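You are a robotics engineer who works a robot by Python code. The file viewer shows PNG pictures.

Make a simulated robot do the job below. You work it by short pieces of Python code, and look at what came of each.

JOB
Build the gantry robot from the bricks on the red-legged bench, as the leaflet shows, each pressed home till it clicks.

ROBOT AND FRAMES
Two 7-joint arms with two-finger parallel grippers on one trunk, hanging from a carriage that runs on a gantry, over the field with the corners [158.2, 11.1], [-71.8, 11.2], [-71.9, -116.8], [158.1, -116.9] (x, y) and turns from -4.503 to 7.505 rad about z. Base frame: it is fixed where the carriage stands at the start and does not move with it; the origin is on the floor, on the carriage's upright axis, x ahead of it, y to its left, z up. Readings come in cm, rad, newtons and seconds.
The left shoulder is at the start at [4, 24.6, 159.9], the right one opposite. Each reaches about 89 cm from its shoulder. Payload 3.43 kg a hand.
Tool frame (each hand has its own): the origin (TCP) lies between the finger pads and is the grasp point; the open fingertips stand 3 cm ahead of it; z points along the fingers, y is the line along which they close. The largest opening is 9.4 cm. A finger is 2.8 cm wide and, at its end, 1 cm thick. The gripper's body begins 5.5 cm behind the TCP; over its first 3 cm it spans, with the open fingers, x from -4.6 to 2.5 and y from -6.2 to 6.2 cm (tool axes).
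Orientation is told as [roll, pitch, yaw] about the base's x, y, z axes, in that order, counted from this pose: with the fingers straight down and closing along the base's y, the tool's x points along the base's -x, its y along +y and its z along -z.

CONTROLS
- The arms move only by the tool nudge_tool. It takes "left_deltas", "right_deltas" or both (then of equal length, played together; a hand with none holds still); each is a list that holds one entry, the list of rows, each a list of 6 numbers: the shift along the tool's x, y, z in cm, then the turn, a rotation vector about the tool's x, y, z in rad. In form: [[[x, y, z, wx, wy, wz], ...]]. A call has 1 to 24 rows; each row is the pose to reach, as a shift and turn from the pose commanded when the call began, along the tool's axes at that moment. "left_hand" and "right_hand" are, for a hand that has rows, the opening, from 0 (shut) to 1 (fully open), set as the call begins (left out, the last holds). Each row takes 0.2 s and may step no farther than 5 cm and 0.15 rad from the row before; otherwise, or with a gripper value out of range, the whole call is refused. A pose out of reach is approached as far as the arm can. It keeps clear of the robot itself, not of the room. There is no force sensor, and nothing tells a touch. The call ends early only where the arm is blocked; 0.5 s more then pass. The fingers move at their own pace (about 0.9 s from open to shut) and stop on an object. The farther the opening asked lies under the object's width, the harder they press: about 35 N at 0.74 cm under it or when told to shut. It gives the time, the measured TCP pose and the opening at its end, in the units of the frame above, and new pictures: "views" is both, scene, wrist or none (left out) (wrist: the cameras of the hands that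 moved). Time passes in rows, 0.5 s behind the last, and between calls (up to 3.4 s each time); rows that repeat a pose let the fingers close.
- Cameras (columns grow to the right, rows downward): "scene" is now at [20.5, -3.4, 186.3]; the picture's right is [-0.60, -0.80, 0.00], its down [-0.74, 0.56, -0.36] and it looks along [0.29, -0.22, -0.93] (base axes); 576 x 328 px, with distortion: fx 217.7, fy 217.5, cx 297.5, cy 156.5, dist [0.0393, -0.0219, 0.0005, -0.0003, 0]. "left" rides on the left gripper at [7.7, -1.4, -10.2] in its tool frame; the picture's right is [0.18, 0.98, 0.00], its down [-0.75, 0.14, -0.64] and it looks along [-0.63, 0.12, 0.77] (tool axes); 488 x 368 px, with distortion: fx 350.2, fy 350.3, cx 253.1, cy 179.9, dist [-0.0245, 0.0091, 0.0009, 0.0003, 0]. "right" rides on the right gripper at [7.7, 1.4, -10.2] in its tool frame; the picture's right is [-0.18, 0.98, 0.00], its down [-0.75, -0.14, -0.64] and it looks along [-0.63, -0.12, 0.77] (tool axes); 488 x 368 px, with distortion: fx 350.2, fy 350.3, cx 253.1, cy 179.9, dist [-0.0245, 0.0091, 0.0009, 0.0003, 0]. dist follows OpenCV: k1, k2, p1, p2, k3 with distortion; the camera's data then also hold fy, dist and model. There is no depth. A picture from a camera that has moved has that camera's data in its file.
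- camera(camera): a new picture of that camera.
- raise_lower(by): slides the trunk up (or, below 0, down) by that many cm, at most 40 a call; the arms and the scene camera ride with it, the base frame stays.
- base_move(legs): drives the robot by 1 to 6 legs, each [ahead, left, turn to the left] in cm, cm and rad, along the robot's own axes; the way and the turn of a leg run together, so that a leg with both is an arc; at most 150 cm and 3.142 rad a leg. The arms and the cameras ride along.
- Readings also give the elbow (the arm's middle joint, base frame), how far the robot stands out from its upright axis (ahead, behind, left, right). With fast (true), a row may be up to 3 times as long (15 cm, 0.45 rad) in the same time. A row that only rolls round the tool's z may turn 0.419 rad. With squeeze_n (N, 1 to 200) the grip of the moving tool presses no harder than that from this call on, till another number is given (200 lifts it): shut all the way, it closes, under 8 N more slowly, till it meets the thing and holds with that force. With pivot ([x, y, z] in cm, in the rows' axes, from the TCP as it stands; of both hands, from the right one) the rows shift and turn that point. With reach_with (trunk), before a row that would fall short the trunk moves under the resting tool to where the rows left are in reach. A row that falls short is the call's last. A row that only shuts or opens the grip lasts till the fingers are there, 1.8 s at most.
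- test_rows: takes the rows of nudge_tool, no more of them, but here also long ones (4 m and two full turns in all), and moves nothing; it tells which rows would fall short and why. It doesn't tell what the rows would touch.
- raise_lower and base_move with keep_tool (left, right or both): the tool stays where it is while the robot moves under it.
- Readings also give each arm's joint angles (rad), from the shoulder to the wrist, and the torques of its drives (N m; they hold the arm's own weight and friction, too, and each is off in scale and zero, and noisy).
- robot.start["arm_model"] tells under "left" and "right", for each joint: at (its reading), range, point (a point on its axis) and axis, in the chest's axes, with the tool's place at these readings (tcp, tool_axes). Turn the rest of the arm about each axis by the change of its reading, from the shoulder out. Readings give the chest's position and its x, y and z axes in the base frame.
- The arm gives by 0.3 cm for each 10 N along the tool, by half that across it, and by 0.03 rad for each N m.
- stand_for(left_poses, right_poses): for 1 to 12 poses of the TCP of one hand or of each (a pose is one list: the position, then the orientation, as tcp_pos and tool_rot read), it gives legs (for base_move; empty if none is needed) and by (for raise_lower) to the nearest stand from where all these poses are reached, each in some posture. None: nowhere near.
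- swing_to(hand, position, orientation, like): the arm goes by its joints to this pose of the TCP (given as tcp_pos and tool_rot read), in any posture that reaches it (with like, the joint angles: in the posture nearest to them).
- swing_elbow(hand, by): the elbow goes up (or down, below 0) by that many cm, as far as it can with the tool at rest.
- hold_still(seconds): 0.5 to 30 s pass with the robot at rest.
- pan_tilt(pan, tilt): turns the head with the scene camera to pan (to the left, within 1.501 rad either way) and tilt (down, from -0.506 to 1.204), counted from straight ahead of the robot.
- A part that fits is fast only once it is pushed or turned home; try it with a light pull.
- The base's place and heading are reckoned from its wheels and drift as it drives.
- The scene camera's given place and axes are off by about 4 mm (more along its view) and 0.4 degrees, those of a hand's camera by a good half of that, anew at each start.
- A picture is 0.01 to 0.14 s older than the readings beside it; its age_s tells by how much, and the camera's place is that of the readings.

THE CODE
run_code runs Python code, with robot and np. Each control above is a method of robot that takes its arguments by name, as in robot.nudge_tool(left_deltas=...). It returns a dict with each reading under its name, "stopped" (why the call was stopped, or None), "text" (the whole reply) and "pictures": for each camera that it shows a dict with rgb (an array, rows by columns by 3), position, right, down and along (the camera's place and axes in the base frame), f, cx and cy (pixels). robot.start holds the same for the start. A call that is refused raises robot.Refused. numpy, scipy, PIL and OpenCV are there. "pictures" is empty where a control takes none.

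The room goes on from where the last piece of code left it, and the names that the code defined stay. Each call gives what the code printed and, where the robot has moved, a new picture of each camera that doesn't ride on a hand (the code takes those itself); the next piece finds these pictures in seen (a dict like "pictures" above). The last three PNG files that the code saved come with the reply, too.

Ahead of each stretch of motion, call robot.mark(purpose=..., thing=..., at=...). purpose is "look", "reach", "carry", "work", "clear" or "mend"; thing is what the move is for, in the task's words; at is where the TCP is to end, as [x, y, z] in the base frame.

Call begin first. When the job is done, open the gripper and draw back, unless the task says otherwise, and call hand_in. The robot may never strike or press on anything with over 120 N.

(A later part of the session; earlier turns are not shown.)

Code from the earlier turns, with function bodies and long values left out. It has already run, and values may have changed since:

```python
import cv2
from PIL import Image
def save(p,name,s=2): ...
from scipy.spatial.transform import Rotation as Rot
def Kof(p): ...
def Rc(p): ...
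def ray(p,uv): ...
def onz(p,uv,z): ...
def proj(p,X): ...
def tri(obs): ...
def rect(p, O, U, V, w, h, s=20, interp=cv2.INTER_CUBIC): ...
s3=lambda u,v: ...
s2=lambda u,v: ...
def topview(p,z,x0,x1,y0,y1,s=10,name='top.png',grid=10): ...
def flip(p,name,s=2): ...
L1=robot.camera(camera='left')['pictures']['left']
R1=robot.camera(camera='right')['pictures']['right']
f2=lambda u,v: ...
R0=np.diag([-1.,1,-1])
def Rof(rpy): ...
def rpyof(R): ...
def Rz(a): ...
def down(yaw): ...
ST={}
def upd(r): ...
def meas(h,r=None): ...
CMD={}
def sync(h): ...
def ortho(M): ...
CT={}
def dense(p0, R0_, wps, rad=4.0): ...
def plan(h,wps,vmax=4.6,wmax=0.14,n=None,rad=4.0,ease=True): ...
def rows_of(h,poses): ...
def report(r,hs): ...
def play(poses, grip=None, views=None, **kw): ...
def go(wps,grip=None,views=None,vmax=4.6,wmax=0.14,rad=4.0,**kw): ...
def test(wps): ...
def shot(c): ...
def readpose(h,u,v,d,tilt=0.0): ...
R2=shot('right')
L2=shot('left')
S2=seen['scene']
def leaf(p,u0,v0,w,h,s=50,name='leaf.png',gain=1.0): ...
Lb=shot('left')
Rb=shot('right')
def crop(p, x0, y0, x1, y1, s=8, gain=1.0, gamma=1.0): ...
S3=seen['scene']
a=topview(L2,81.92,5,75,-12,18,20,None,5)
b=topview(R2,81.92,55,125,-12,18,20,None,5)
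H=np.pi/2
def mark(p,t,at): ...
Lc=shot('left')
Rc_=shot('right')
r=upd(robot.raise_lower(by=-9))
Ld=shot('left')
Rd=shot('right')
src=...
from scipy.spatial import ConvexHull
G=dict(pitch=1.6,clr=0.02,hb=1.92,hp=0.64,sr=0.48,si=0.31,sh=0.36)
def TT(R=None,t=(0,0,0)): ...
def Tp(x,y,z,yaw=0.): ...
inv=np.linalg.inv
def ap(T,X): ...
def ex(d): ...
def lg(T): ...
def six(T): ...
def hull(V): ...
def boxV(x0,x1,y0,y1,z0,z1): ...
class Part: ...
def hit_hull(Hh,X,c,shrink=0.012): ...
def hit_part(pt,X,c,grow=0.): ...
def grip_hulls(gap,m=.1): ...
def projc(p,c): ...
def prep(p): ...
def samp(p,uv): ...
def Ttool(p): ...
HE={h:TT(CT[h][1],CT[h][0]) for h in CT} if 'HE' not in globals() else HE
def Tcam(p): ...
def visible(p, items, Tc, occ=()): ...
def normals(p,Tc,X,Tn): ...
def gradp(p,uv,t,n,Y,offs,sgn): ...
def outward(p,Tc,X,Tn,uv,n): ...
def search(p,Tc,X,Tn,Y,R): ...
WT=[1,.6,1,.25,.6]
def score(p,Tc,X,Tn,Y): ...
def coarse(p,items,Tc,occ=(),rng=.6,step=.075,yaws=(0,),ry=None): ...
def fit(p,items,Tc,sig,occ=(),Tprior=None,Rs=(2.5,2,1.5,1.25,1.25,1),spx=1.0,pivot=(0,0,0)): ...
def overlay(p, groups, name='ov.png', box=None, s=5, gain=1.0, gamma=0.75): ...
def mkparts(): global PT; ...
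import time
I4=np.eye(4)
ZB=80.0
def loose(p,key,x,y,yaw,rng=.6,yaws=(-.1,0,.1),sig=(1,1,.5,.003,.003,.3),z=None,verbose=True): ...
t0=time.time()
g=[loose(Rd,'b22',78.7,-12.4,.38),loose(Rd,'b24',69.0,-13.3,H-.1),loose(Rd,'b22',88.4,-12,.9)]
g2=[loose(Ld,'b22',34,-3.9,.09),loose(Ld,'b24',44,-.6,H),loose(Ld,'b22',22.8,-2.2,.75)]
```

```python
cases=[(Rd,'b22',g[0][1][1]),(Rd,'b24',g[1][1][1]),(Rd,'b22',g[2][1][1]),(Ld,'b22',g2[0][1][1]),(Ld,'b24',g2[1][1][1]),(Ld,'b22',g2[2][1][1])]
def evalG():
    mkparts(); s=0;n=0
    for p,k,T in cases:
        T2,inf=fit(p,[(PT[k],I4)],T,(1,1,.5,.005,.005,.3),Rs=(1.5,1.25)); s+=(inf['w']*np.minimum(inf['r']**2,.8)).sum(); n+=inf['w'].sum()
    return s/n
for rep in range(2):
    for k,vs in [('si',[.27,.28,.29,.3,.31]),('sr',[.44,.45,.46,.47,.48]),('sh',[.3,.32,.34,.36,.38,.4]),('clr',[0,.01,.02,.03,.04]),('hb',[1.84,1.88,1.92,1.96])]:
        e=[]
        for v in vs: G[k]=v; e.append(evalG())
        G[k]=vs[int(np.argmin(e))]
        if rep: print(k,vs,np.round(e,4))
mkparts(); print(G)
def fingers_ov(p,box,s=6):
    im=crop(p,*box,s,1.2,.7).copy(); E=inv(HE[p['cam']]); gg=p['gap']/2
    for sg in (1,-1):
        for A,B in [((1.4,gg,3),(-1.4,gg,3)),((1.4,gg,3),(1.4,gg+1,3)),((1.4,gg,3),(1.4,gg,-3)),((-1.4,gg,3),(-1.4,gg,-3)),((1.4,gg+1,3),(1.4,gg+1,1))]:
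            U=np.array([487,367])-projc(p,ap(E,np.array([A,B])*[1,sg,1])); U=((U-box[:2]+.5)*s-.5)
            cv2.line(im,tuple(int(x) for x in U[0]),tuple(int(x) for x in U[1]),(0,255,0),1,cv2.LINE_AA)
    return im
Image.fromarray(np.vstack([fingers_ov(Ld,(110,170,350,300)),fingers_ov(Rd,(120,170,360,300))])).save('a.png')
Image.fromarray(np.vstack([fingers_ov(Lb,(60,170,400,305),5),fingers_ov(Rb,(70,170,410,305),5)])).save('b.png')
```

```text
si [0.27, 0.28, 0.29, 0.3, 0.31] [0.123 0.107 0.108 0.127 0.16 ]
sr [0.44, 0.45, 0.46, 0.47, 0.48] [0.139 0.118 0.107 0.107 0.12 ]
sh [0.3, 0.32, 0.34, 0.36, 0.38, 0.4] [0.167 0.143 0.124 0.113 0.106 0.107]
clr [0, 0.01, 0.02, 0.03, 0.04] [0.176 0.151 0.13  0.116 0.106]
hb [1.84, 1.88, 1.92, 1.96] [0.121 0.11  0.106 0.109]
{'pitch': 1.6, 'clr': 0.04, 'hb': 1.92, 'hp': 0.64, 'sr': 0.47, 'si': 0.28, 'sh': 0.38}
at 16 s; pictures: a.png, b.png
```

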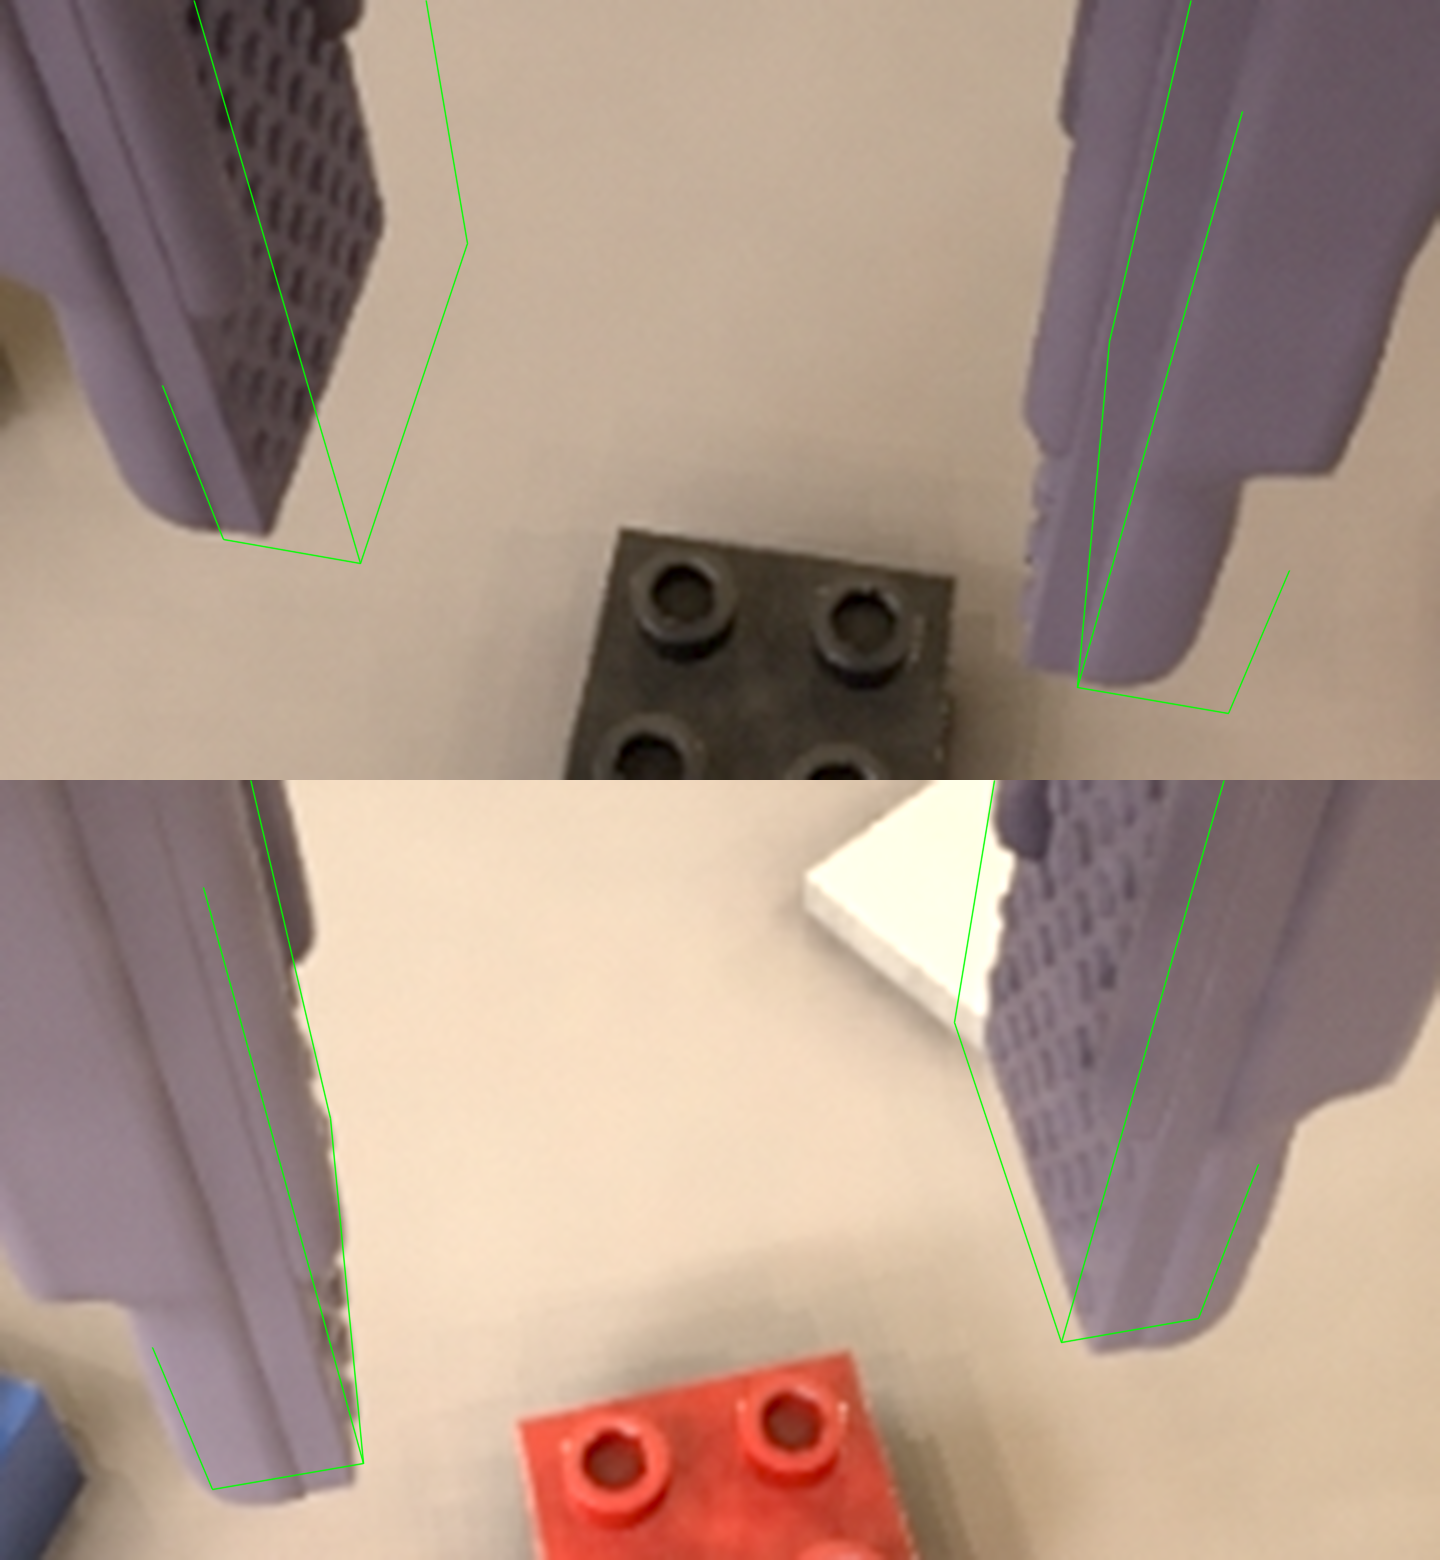

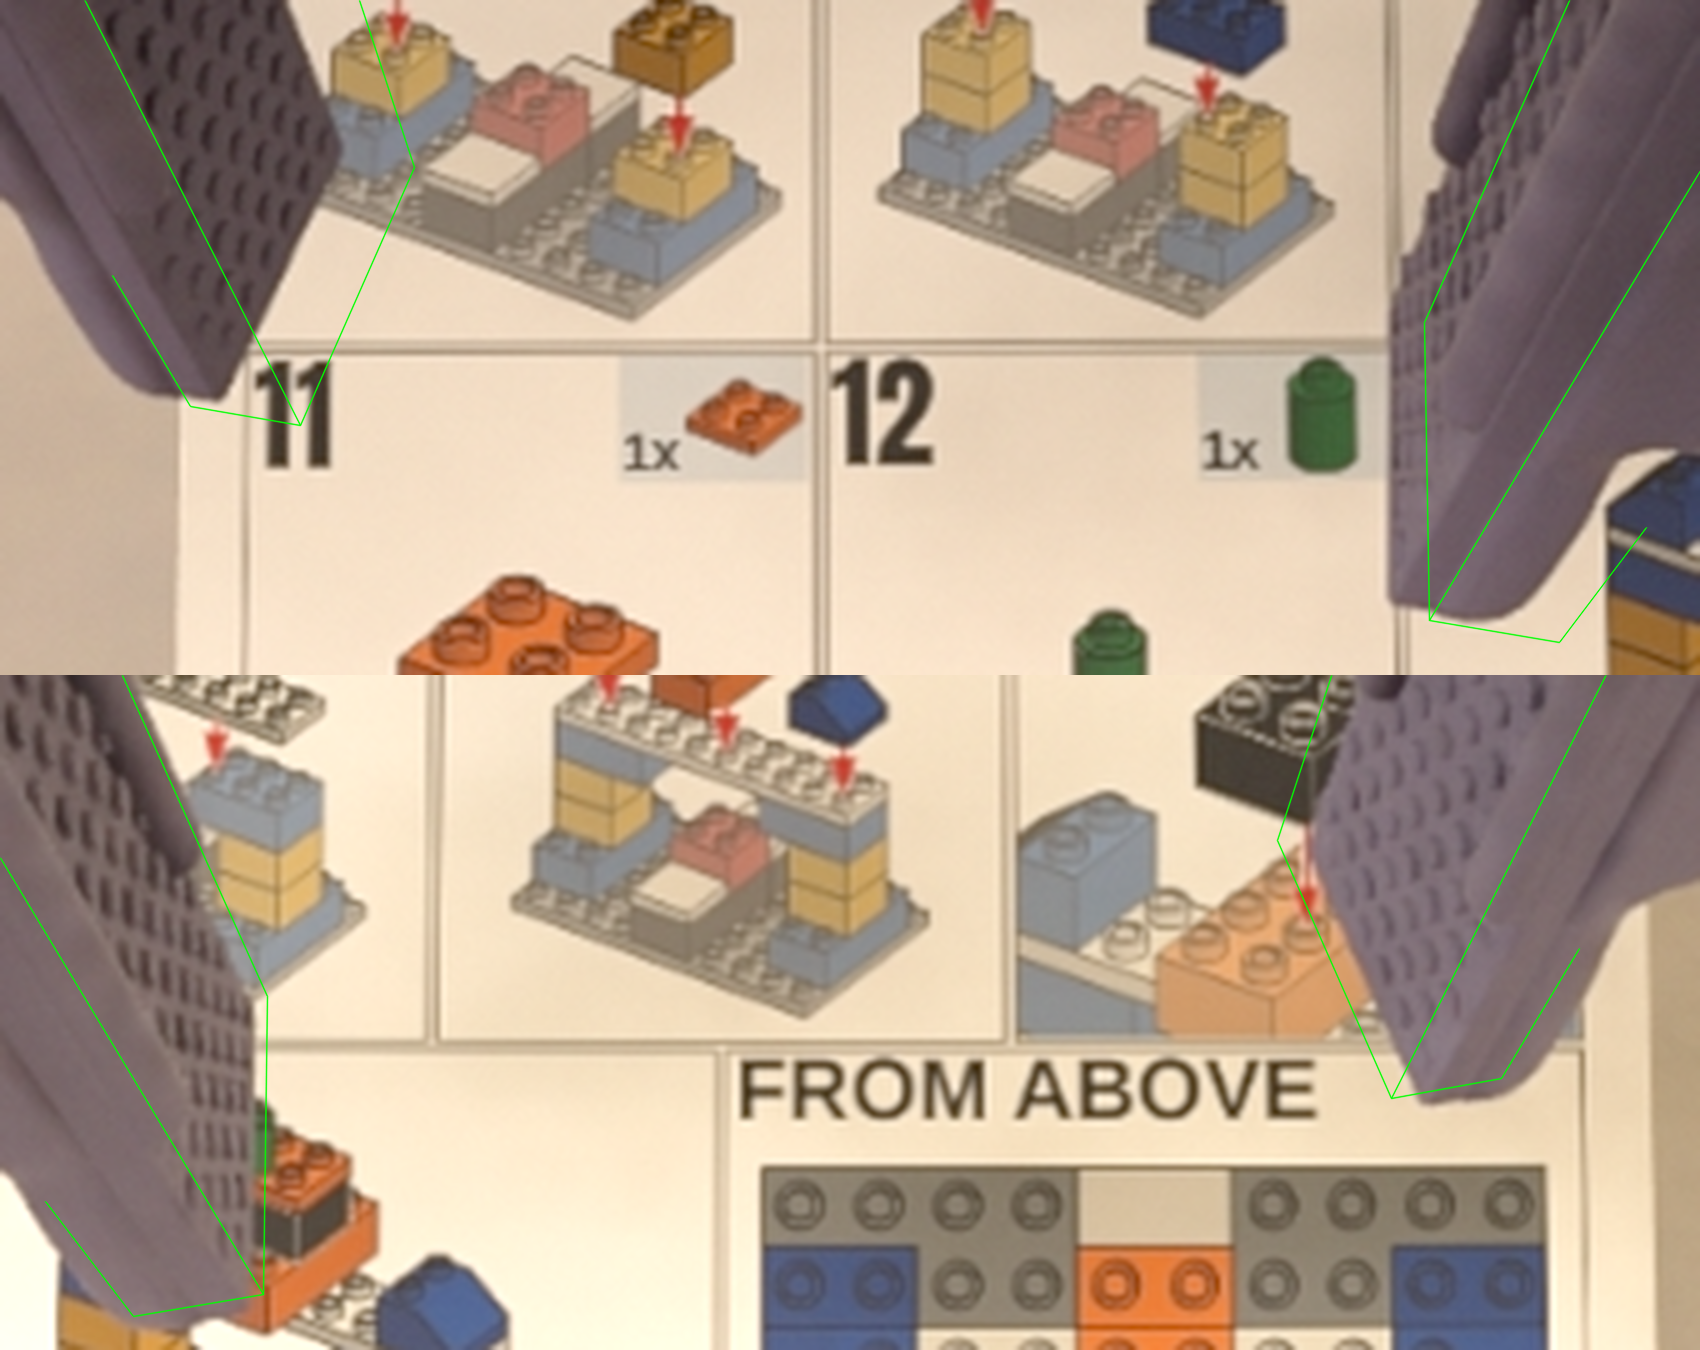

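```python
from scipy.optimize import least_squares
G.update(clr=.035,si=.285,sr=.465,sh=.385); mkparts()
def fl(u,v,ox,oy,s): return (487-((u+.5)/s-.5+ox),367-((v+.5)/s-.5+oy))
FO=[('left',4.97,1,1,fl(268,537,110,170,6)),('left',4.97,-1,1,fl(385,222,110,170,6)),('left',4.97,1,-1,fl(1027,664,110,170,6)),
('left',9.4,1,1,fl(222,401,60,170,5)),('left',9.4,-1,1,fl(342,152,60,170,5)),('left',9.4,1,-1,fl(1390,601,60,170,5)),
('right',4.84,1,1,fl(355,702,120,170,6)),('right',4.84,1,-1,fl(1094,574,120,170,6)),('right',4.84,-1,-1,fl(985,260,120,170,6)),
('right',9.4,1,1,fl(252,636,70,170,5)),('right',9.4,1,-1,fl(1421,430,70,170,5)),('right',9.4,-1,-1,fl(1307,170,70,170,5))]
HE0={h:HE[h].copy() for h in HE}
LO=dict(blackA=['b22',33.87,-3.88,.104],orange=['b24',44.06,-.76,1.577],yelA=['b22',22.76,-2.39,.784],blue3L=['b23',24.7,10.0,.95],black4=['b24',17.2,-5.8,0.],white=['p210',62.7,.2,H+.07],
 tileR=['t22',80.3,-3.8,.95],slopeR=['slope',99.2,-9.0,np.pi-.33],blue4R=['b24',68.98,-13.83,1.412],red=['b22',78.87,-12.93,.423],yelR=['b22',88.59,-12.26,.834],base=['base',53.3,-11.4,.1])
OBS=[]
def addobs(p,name,rng=.6,yaws=(-.1,0,.1),keep=True):
    k,x,y,a=LO[name]; print(name,end=' '); W,gg,inf=loose(p,k,x,y,a,rng,yaws)
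    if keep: OBS.append((p,name,inf))
    return gg
ims=[]
for p,names in [(L1,['blackA','orange','yelA','blue3L','black4','white']),(Lc,['blackA','orange','yelA','blue3L','black4']),(Ld,['blackA','orange','yelA']),(R2,['slopeR']),(Rc_,['white','tileR','blue4R','red','base']),(Rd,['blue4R','red','yelR'])]:
    gs=[addobs(p,n,.7,(-.03,0,.03) if n in('white','base') else (-.1,0,.1)) for n in names]
    ims.append(overlay(p,gs,None,(0,140,488,368),3))
Image.fromarray(np.vstack(ims[:2])).save('a.png'); Image.fromarray(np.vstack(ims[3:5])).save('b.png')
```

```text
blackA left b22 [33.763 -3.619 80.052 -0.    -0.     0.108] n 328 good 217 rms 0.31 sd [0.038 0.064 0.157]
orange left b24 [43.925 -0.479 80.215 -0.    -0.     1.582] n 522 good 342 rms 0.34 sd [0.049 0.012 0.101]
yelA left b22 [22.719 -2.202 80.326  0.    -0.     0.791] n 327 good 229 rms 0.33 sd [0.026 0.134 0.182]
blue3L left b23 [24.438 10.796 79.989  0.     0.     0.995] n 142 good 98 rms 0.33 sd [0.164 0.32  0.375]
black4 left b24 [17.201 -5.491 80.124  0.     0.    -0.011] n 299 good 189 rms 0.31 sd [0.113 0.056 0.149]
white left p210 [62.374  0.062 80.389  0.    -0.001  1.644] n 727 good 477 rms 0.30 sd [0.037 0.046 0.084]
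blackA left b22 [33.859 -3.954 80.182 -0.    -0.     0.105] n 263 good 185 rms 0.30 sd [0.012 0.035 0.116]
orange left b24 [44.015 -0.815 80.282 -0.     0.     1.576] n 519 good 365 rms 0.28 sd [0.026 0.02  0.059]
yelA left b22 [22.751 -2.439 80.334  0.    -0.     0.786] n 327 good 214 rms 0.36 sd [0.016 0.071 0.123]
blue3L left b23 [24.655 10.376 80.213  0.    -0.     0.992] n 224 good 155 rms 0.32 sd [0.107 0.155 0.21 ]
black4 left b24 [17.318 -5.763 80.266 -0.    -0.    -0.016] n 450 good 297 rms 0.28 sd [0.047 0.018 0.069]
blackA left b22 [33.886 -3.953 80.204 -0.001 -0.001  0.105] n 297 good 213 rms 0.28 sd [0.009 0.023 0.053]
orange left b24 [44.021 -0.813 80.27  -0.     0.001  1.578] n 466 good 310 rms 0.27 sd [0.023 0.017 0.037]
yelA left b22 [22.847 -2.454 80.372  0.001 -0.     0.784] n 301 good 213 rms 0.35 sd [0.014 0.059 0.067]
slopeR right slope [99.027 -9.07  80.13   0.    -0.     2.72 ] n 257 good 177 rms 0.32 sd [0.027 0.044 0.105]
white right p210 [63.104 -0.33  80.242  0.    -0.     1.643] n 283 good 165 rms 0.37 sd [0.053 0.036 0.069]
tileR right t22 [80.466 -4.085 80.417  0.    -0.     0.94 ] n 113 good 86 rms 0.17 sd [0.088 0.069 0.196]
blue4R right b24 [ 69.112 -13.874  80.127  -0.     -0.      1.41 ] n 520 good 341 rms 0.34 sd [0.015 0.032 0.068]
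red right b22 [ 78.931 -12.958  79.826  -0.     -0.001   0.421] n 240 good 166 rms 0.34 sd [0.013 0.043 0.144]
base right base [ 53.426 -11.733  80.236  -0.001   0.001   0.129] n 733 good 446 rms 0.37 sd [0.049 0.042 0.071]
blue4R right b24 [ 69.051 -13.874  80.017  -0.      0.001   1.411] n 531 good 340 rms 0.34 sd [0.011 0.026 0.036]
red right b22 [ 78.875 -12.994  79.91   -0.001  -0.001   0.424] n 328 good 223 rms 0.35 sd [0.009 0.021 0.052]
yelR right b22 [ 88.532 -12.312  79.993  -0.      0.      0.834] n 278 good 174 rms 0.42 sd [0.042 0.009 0.062]
at 16 s; pictures: a.png, b.png
```

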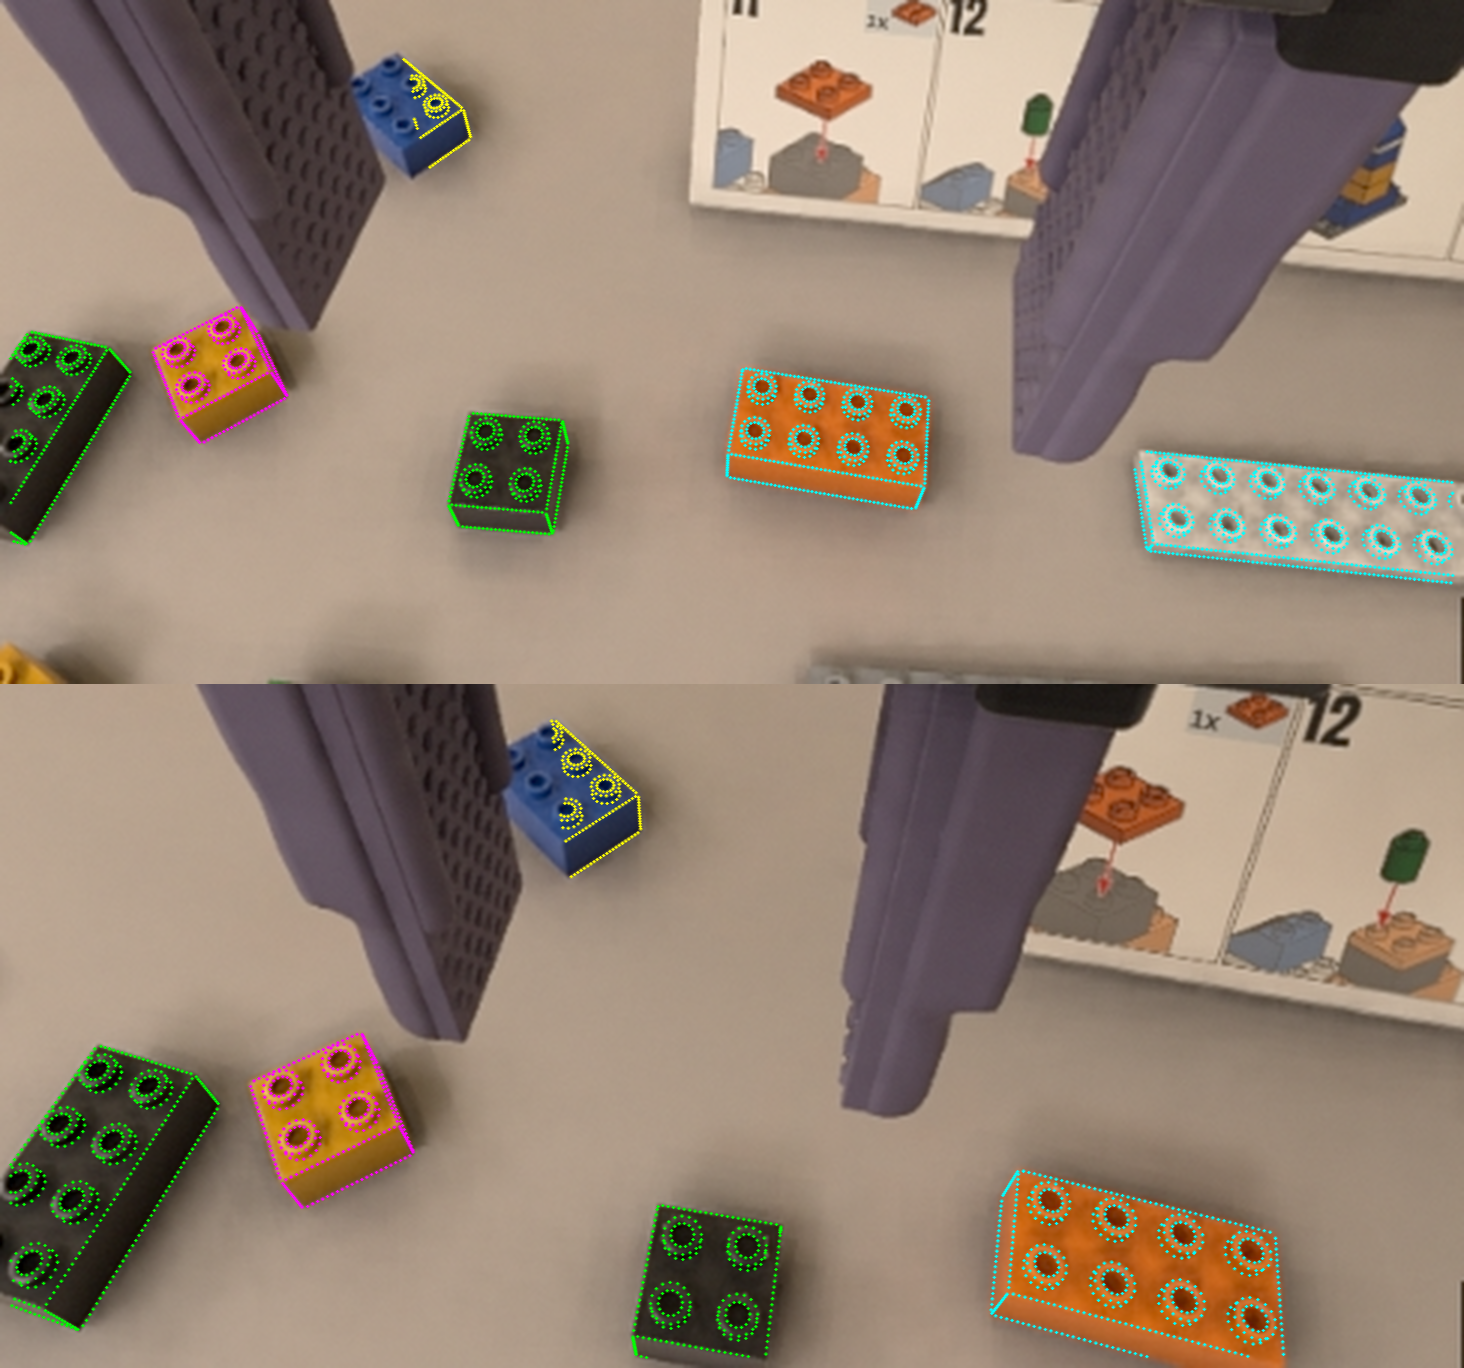

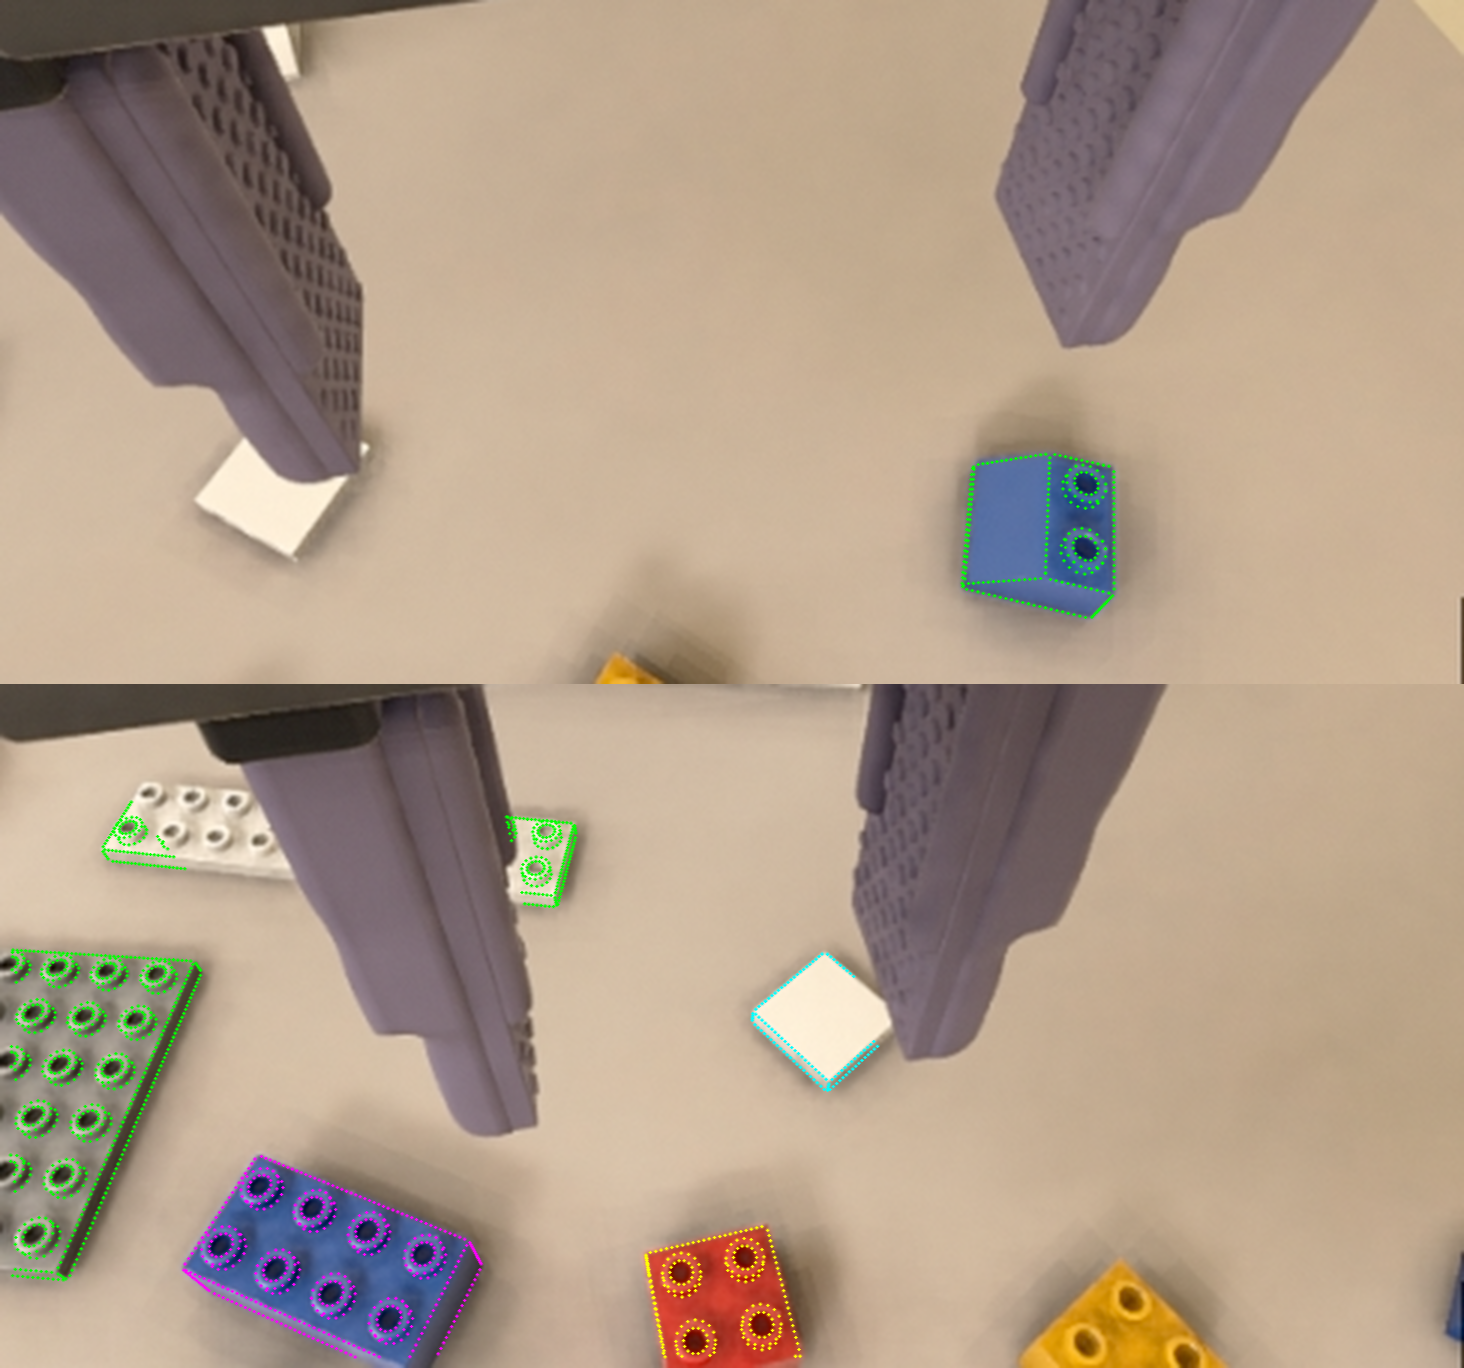

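```python
FG=dict(off=.13,hw=1.35,tip=3.0)
HELD=[]   # (hand, T part in camera) of gripped bricks: centred and square between the pads
def bundle(verbose=True):
    global ZB
    pics=[]; 
    for p,n,i in OBS:
        if not any(p is q for q in pics): pics.append(p)
    names=sorted({n for p,n,i in OBS}); np_=len(pics)
    def unpack(x):
        he={h:ex(np.r_[x[6*k:6*k+3],0,0,0])@HE0[h]@ex(np.r_[0,0,0,x[6*k+3:6*k+6]]) for k,h in enumerate(['left','right'])}
        return he,x[12],x[13:16],x[16:16+6*np_].reshape(-1,6),x[16+6*np_:].reshape(-1,3)
    idx=[[k for k,q in enumerate(pics) if q is p][0] for p,n,i in OBS]
    def res(x):
        he,zb,fg,dp,lo=unpack(x); out=[x[:12]/np.tile([.25,.25,.25,.005,.005,.005],2),(fg-[.1,1.38,3.0])/[.1,.05,.04],(dp/[.07,.07,.07,.0015,.0015,.0015]).ravel()]
        Ci=[inv(Ttool(p)@ex(d)@he[p['cam']]) for p,d in zip(pics,dp)]
        for (p,n,i),k in zip(OBS,idx):
            l=lo[names.index(n)]; r=((projc(p,ap(Ci[k]@Tp(l[0],l[1],zb,l[2]),i['X']))-i['q'])*i['nn']).sum(1)
            out.append(r*np.sqrt(i['w']/(1+(i['r']/.4)**2))/1.5)
        for h,gap,sx,sy,uv in FO:
            out.append((projc(Ld,ap(inv(he[h]),[[sx*fg[1],sy*(gap/2+fg[0]),fg[2]]]))[0]-uv)/.8)
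        for h,T in HELD:
            A=he[h]@T; out.append(np.array([A[1,3]/.04]))
        return np.concatenate(out)
    x0=np.r_[np.zeros(12),ZB,.1,1.38,3.0,np.zeros(6*np_),np.array([LO[n][1:] for n in names]).ravel()]
    s=least_squares(res,x0,method='lm',max_nfev=3000); he,zb,fg,dp,lo=unpack(s.x); sd=np.sqrt(np.diag(inv(s.jac.T@s.jac)))
    if verbose:
        print('left',s.x[:6],sd[:6]);print('right',s.x[6:12],sd[6:12]);print('zb',zb,sd[12],'finger',fg); print(dp); print(s.fun[-24-len(HELD):])
    HE.update(he); ZB=zb; FG.update(off=fg[0],hw=fg[1],tip=fg[2])
    for n,l in zip(names,lo): LO[n][1:]=list(l)
t0=time.time(); bundle(); print(time.time()-t0)
for n in LO: print(n,np.array(LO[n][1:]))
Image.fromarray(np.vstack([fingers_ov(Ld,(110,170,350,300),4),fingers_ov(Rd,(120,170,360,300),4)])).save('a.png')
```

```text
left [-0.096 -0.5    0.214  0.003  0.001  0.001] [0.064 0.036 0.097 0.003 0.002 0.002]
right [-0.195  0.086  0.045  0.001 -0.002  0.001] [0.063 0.042 0.099 0.003 0.002 0.002]
zb 80.01997361117459 0.10120605074322388 finger [0.128 1.366 2.993]
[[ 0.122 -0.054 -0.02  -0.     0.001  0.002]
 [-0.082  0.009  0.041  0.    -0.001 -0.001]
 [-0.042  0.039 -0.009  0.    -0.    -0.001]
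 [ 0.     0.     0.011  0.    -0.    -0.   ]
 [-0.029  0.032  0.048  0.     0.    -0.   ]
 [ 0.027 -0.037 -0.071 -0.    -0.     0.   ]]
[-0.134  0.356  0.272  0.038  0.001 -0.274 -0.218 -0.288 -0.223  0.503  0.063 -0.269  0.152 -0.082 -0.177  0.428 -0.212  0.981 -0.08   0.051  0.019 -0.019
  0.421 -1.439]
3.3455824851989746
blackA [34.332 -3.844  0.106]
orange [44.462 -0.678  1.578]
yelA [23.195 -2.285  0.786]
blue3L [25.147 10.416  0.994]
black4 [17.791 -5.633 -0.016]
white [62.948 -0.106  1.642]
tileR [80.34  -3.789  0.94 ]
slopeR [98.998 -8.911  2.72 ]
blue4R [ 68.972 -13.719   1.409]
red [ 78.807 -12.902   0.421]
yelR [ 88.46  -12.205   0.832]
base [ 53.232 -11.512   0.126]
at 16 s; pictures: a.png
```

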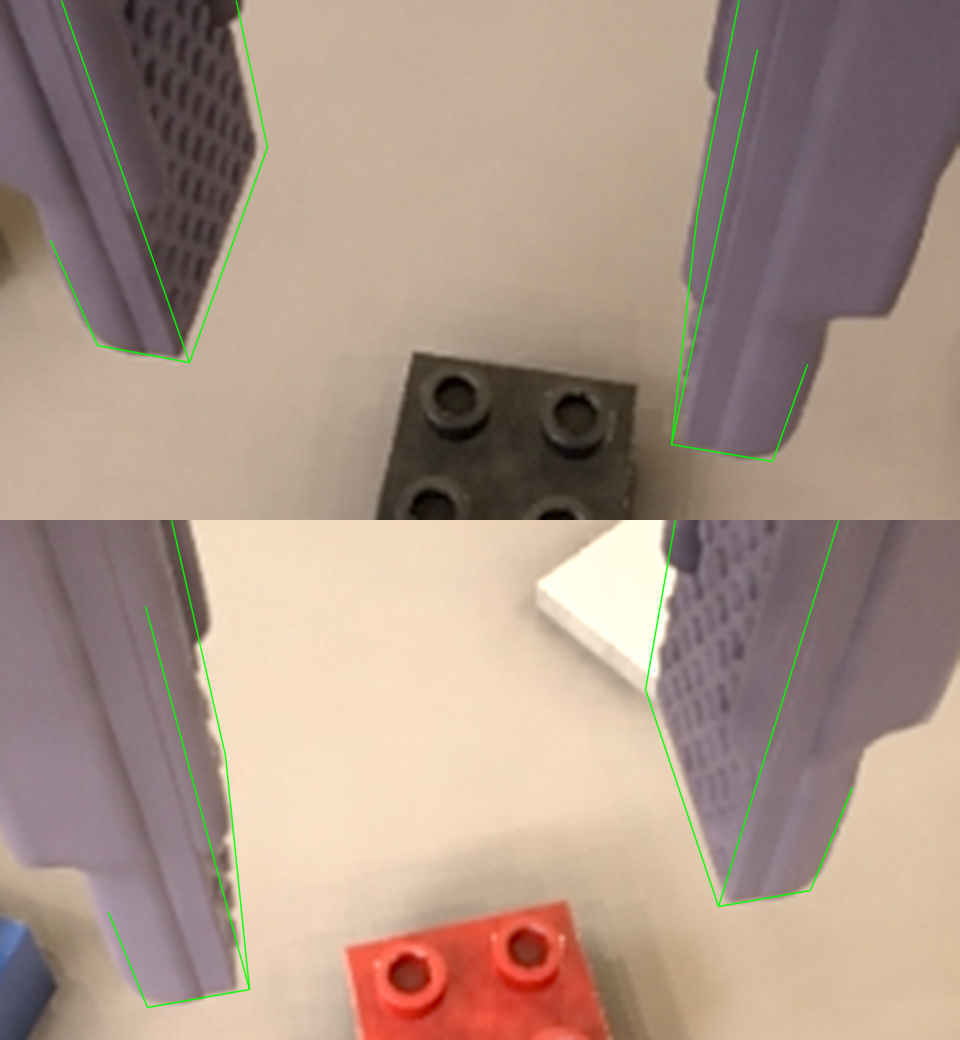

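```python
def Tcmd(h): return TT(CMD[h][1],CMD[h][0])
def Tmeas(h): t,R=meas(h); return TT(R,t)
def wp(T,rad=None): return (T[:3,3].copy(),T[:3,:3].copy()) if rad is None else (T[:3,3].copy(),T[:3,:3].copy(),rad)
def up(T,dz,dxy=(0,0)): T=T.copy(); T[2,3]+=dz; T[:2,3]+=dxy; return T
def comp(h,T,Tact=None,k=1.0):
    # command that brings the tool to T if the present tracking offset stays
    A=Tmeas(h) if Tact is None else Tact; C=Tcmd(h)
    rv=Rot.from_matrix(C[:3,:3]@A[:3,:3].T).as_rotvec()
    return TT(Rot.from_rotvec(k*rv).as_matrix()@T[:3,:3],T[:3,3]+k*(C[:3,3]-A[:3,3]))
def wrap(a,per=2*np.pi): return (a+per/2)%per-per/2
def yawof(T): return np.arctan2(T[1,0],T[0,0])
def toolyaw(T): return np.arctan2(-T[1,0],-T[0,0])
def grip(h,v,**kw):
    return play({h:[CMD[h]]},{h:v},**kw)
def graspT(W,yaw_near,tipz,per=H,off=H,shift=(0,0)):
    a=yawof(W)+off; a=yaw_near+wrap(a-yaw_near,per); c=ap(W,[shift[0],shift[1],0])
    return TT(down(a),[c[0],c[1],W[2,3]+tipz+3.0])
HOLD={}
def held_fit(p,h,first=False,verbose=True):
    key,Tt=HOLD[h]['key'],HOLD[h]['T']; it=[(PT[key],I4)]; T=inv(HE[h])@Tt; p['margin']=.03
    if first: T=coarse(p,it,T,(),.3,.075)
    T,inf=fit(p,it,T,(.3,.3,.3,.02,.02,.02),pivot=(0,0,PT[key].h/2),Rs=(2.5,2,1.5,1.25,1.25,1))
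    Tn=HE[h]@T
    if verbose: print('held',key,'in tool',six(TT(R0)@Tn),'change',lg(inv(Tt)@Tn),'good %.0f rms %.2f'%(inf['good'],inf['rms']),'sd',inf['sd'])
    HOLD[h]['T']=Tn; HOLD[h]['inf']=inf
    return T
def pick(h,name,tipz=.7,p=None,per=H,off=H,shift=(0,0),close=0.,label=None,**kw):
    p=p or shot(h); key,x,y,a=LO[name]
    W,gg,inf=loose(p,key,x,y,a,.5,(-.06,0,.06),sig=(1,1,.06,.002,.002,.3)); OBS.append((p,name,inf))
    A=Ttool(p); Tg=graspT(W,toolyaw(A),tipz,per,off,shift); C=comp(h,Tg,A)
    mark('reach',label or name,Tg[:3,3])
    hgt=A[2,3]-Tg[2,3]
    go({h:[wp(up(C,hgt*.5)),wp(C)]},vmax=3.0,rad=1.5)
    print('at grasp, error',Tmeas(h)[:3,3]-Tg[:3,3])
    grip(h,close,**kw)
    HOLD[h]=dict(key=key,name=name,T=inv(Tg)@W); q=shot(h); T=held_fit(q,h,True)
    print('brick in world',six(Tcam(q)@T))
    overlay(q,[([(PT[key],I4)],T,())],'held.png',s=0)
    return q
q=pick('left','blackA',p=Ld,label='black 2x2 brick')
print(ST['r']['text'])
```

```text
left b22 [34.372 -3.886 80.    -0.    -0.     0.104] n 297 good 208 rms 0.29 sd [0.007 0.018 0.04 ]
EXTRA ["left joints allow a turn about the tool's z of: [5.934, -2.967]"]
left t=16.5 pos [34.35 -3.92 83.67] rot [ 0.005 -0.005  1.677] gap 4.97 err [-0.272  0.016 -0.12 ] [-0.     0.002 -0.003] chest 136.8 stopped None
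at grasp, error [-0.022 -0.034 -0.03 ]
EXTRA ["left joints allow a turn about the tool's z of: [5.934, -2.967]"]
left t=17.5 pos [34.36 -3.92 83.67] rot [ 0.003 -0.005  1.677] gap 3.05 err [-0.262  0.016 -0.12 ] [-0.     0.    -0.003] chest 136.8 stopped None
held b22 in tool [-0.035  0.002 -3.598 -0.016 -0.004 -1.567] change [-0.002 -0.035  0.102 -0.016 -0.004  0.004] good 157 rms 0.31 sd [0.013 0.022 0.034 0.005 0.008 0.006]
brick in world [34.349 -3.938 80.071 -0.011 -0.001  0.11 ]
time: 17.5
left_tcp_pos: [34.36, -3.92, 83.67]
left_tool_rot: [0.003, -0.005, 1.677]
left_finger_gap: 3.05
left_joint angles: [0.237, -0.044, -0.194, 1.358, -0.077, -1.595, 0.377]
left_joint torques: [18.49, -2.06, -0.19, 11.23, 0.07, -0.01, -0.04]
left_elbow: [26.88, -39.35, 104.7]
right_tcp_pos: [78.43, -12.66, 89.51]
right_tool_rot: [0.006, -0.001, 1.955]
right_finger_gap: 4.84
right_joint angles: [-0.038, 0.03, 0.066, 1.847, 0.15, -1.813, -0.592]
right_joint torques: [10.54, 1.41, 0.5, 8.33, -0.02, 0.12, 0.0]
right_elbow: [75.18, -48.25, 102.89]
left joints allow a turn about the tool's z of: [5.934, -2.967]
trunk travel left (down, up): [-52.2, 25.9]
robot x, y, heading: [49.67, -54.25, 1.572]
stands out: [55.1, 9.4, 30.6, 34.5]
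chest position: [49.64, -54.15, 136.8]
chest axes: [[-0.0027, 1.0, 0.0], [-1.0, -0.0027, 0.0], [0.0, 0.0, 1.0]]
head pan, tilt: [-0.002, 1.152]
at 18 s; pictures: scene, held.png
```

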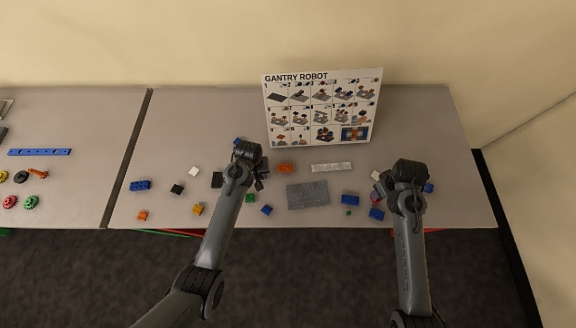

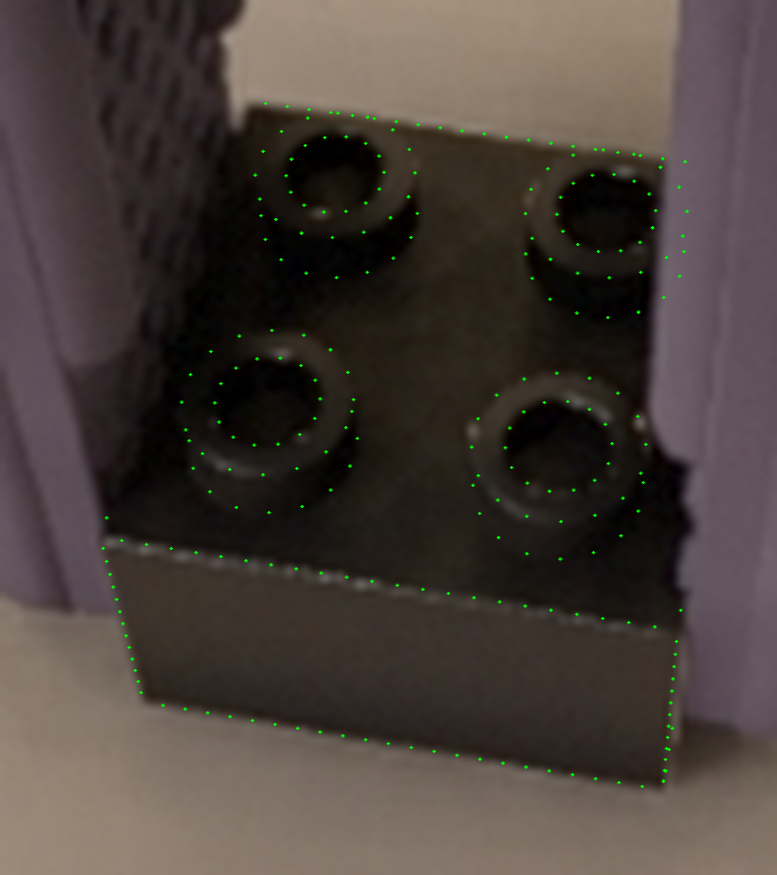

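```python
def grip_hulls(gap,m=.1):
    g=gap/2; Hs=[hull(boxV(-4.6,2.75,-6.3,6.3,-8.5,-5.4))]
    for s in (1,-1):
        for V in [boxV(-1.38-m,1.38+m,g-m,g+1.05+m,0,3+m), boxV(-1.45-m,1.45+m,g-.13-m,g+1,-5.5,1.3+m), boxV(-1.45-m,1.45+m,g,g+1.7+m,-5.5,1.2+m)+boxV(-1.5-m,1.5+m,g,g+2.2,-5.5,-4.)]:
            Hs.append(hull([(x,s*y,z) for x,y,z in V]))
    return Hs
def square(Tt):
    # brick between flat pads: its side faces are normal to the tool's y
    R=Tt[:3,:3].copy(); k=int(np.argmax(np.abs(R[1,:2]))); v=R[:,k]; w=np.array([0,np.sign(v[1]),0.]); ax=np.cross(v,w)
    R=Rot.from_rotvec(ax).as_matrix()@R; t=Tt[:3,3].copy(); t[1]=0; return TT(R,t)
def held_fit(p,h,first=False,verbose=True,sig=None):
    key,Tt=HOLD[h]['key'],HOLD[h]['T']; it=[(PT[key],I4)]; T=inv(HE[h])@Tt; p['margin']=.04
    if first: T=coarse(p,it,T,(),.3,.075)
    T,inf=fit(p,it,T,sig or HOLD[h].get('sig',(.15,.15,.05,.003,.003,.004)),Tprior=inv(HE[h])@HOLD[h]['T0'],pivot=(0,0,PT[key].h/2),Rs=(2.5,2,1.5,1.25,1.25,1))
    Tn=HE[h]@T
    if verbose: print('held',key,'in tool',six(TT(R0)@Tn),'change',lg(inv(Tt)@Tn),'good %.0f rms %.2f'%(inf['good'],inf['rms']))
    HOLD[h]['T']=Tn; HOLD[h]['inf']=inf
    return T
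def pick(h,name,tipz=.7,p=None,per=H,off=H,shift=(0,0),close=0.,label=None,**kw):
    p=p or shot(h); key,x,y,a=LO[name]
    W,gg,inf=loose(p,key,x,y,a,.5,(-.06,0,.06),sig=(1,1,.06,.002,.002,.3)); OBS.append((p,name,inf))
    A=Ttool(p); Tg=graspT(W,toolyaw(A),tipz,per,off,shift); C=comp(h,Tg,A)
    mark('reach',label or name,Tg[:3,3])
    hgt=A[2,3]-Tg[2,3]
    go({h:[wp(up(C,hgt*.5)),wp(C)]},vmax=3.0,rad=1.5)
    print('at grasp, error',Tmeas(h)[:3,3]-Tg[:3,3])
    grip(h,close,**kw)
    Tm=Tmeas(h); Tm[:3,3]=(Tm[:3,3]+Tg[:3,3])/2
    T0=square(inv(Tm)@TT(Rz(yawof(W)),W[:3,3])); HOLD[h]=dict(key=key,name=name,T=T0,T0=T0); q=shot(h); T=held_fit(q,h,True)
    print('brick in world',six(Tcam(q)@T))
    overlay(q,[([(PT[key],I4)],T,())],'held.png',s=0)
    return q
T0=square(inv(Tmeas('left'))@Tp(34.37,-3.886,80.01,.104)); HOLD['left'].update(T=T0,T0=T0); held_fit(q,'left',True)
MOD=dict(M=Tp(*LO['base'][1:3],ZB,LO['base'][3]),items=[(PT['base'],I4)])
def sym(h,Tpm,yaw_near,per):
    best=None
    for k in np.arange(0,2*np.pi-1e-6,per):
        T=Tpm@Tp(0,0,0,k); e=abs(wrap(toolyaw(MOD['M']@T@inv(HOLD[h]['T']))-yaw_near))
        if best is None or e<best[0]: best=(e,T)
    return best[1]
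def toolfor(h,M=None,dz=0,dxy=(0,0)):
    return (MOD['M'] if M is None else M)@up(HOLD[h]['goal'],dz,dxy)@inv(HOLD[h]['T'])
def model_fit(p,h=None,rng=.45,verbose=True,update=True):
    occ=[(PT[HOLD[h]['key']],inv(HE[h])@HOLD[h]['T'])] if h and HOLD.get(h) else []
    T0=inv(Tcam(p))@MOD['M']; p['margin']=.12
    T=coarse(p,MOD['items'],T0,occ,rng,.075) if rng else T0
    T,inf=fit(p,MOD['items'],T,(.4,.4,.2,.004,.004,.03),occ,Tprior=T0)
    W=Tcam(p)@T
    if verbose: print('model',six(W),'n',inf['n'],'good %.0f rms %.2f'%(inf['good'],inf['rms']),'sd',inf['sd'])
    p['Tm']=T; p['minf']=inf
    return T,occ,W
def look(h,name='ov.png',rng=.45,box=None,first=False,sig=None):
    p=shot(h); Th=held_fit(p,h,first,sig=sig); Tm,occ,W=model_fit(p,h,rng)
    E=inv(Tm)@Th; Gl=HOLD[h]['goal']; d=np.r_[E[:3,3]-Gl[:3,3],Rot.from_matrix(E[:3,:3]@Gl[:3,:3].T).as_rotvec()]
    print('>>> brick - goal (model axes)',d); p['d']=d; p['W']=W; HOLD[h]['p']=p
    if name: overlay(p,[(MOD['items'],Tm,occ),([(PT[HOLD[h]['key']],I4)],Th,())],name,box or (0,130,488,368),3)
    return p
def carry(h,Tpm,yaw_near,per,label,hover=1.5,dxy=(0,0),zc=None,via=(),other=None,ogrip=None):
    HOLD[h]['goal']=sym(h,Tpm,yaw_near,per); Tg=toolfor(h,dz=hover,dxy=dxy); A=Tcmd(h)
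    zc=max(zc or 0,A[2,3]+3.5,Tg[2,3]+1.5); mark('carry',label,toolfor(h)[:3,3])
    Tg=up(Tg,-OFF[h][2],-OFF[h][:2])
    w={h:[wp(up(A,zc-A[2,3]),2.0)]+list(via)+[wp(up(Tg,zc-Tg[2,3]),2.0),wp(Tg)]}
    if other: w.update(other)
    return go(w,grip=ogrip)
OFF={'left':np.array([-.1,0,-.1]),'right':np.array([-.1,0,-.05])}
Z0=G['hp']; HB=G['hb']
carry('left',Tp(0,3.2,Z0),H,H,'black 2x2 brick')
p=look('left')
```

```text
held b22 in tool [ 0.002  0.015 -3.627 -0.007 -0.001 -1.569] change [-0.015 -0.013  0.033 -0.002 -0.001  0.002] good 152 rms 0.38
EXTRA ["left joints allow a turn about the tool's z of: [6.283, -0.349]"]
left t=20.6 pos [52.87 -8.3  85.48] rot [-0.002 -0.006  1.696] gap 3.05 err [-0.08   0.06  -0.407] [-0.    -0.003  0.001] chest 136.81 stopped None
held b22 in tool [ 0.006  0.014 -3.626 -0.006 -0.    -1.57 ] change [ 0.001  0.004  0.001  0.     0.    -0.   ] good 146 rms 0.40
model [ 53.35  -11.55   80.08   -0.003  -0.001   0.127] n 1274 good 775 rms 0.25 sd [0.003 0.004 0.007 0.002 0.001 0.001]
>>> brick - goal (model axes) [-0.07   0.106  1.145  0.003 -0.002 -0.   ]
at 21 s; pictures: scene, ov.png
```

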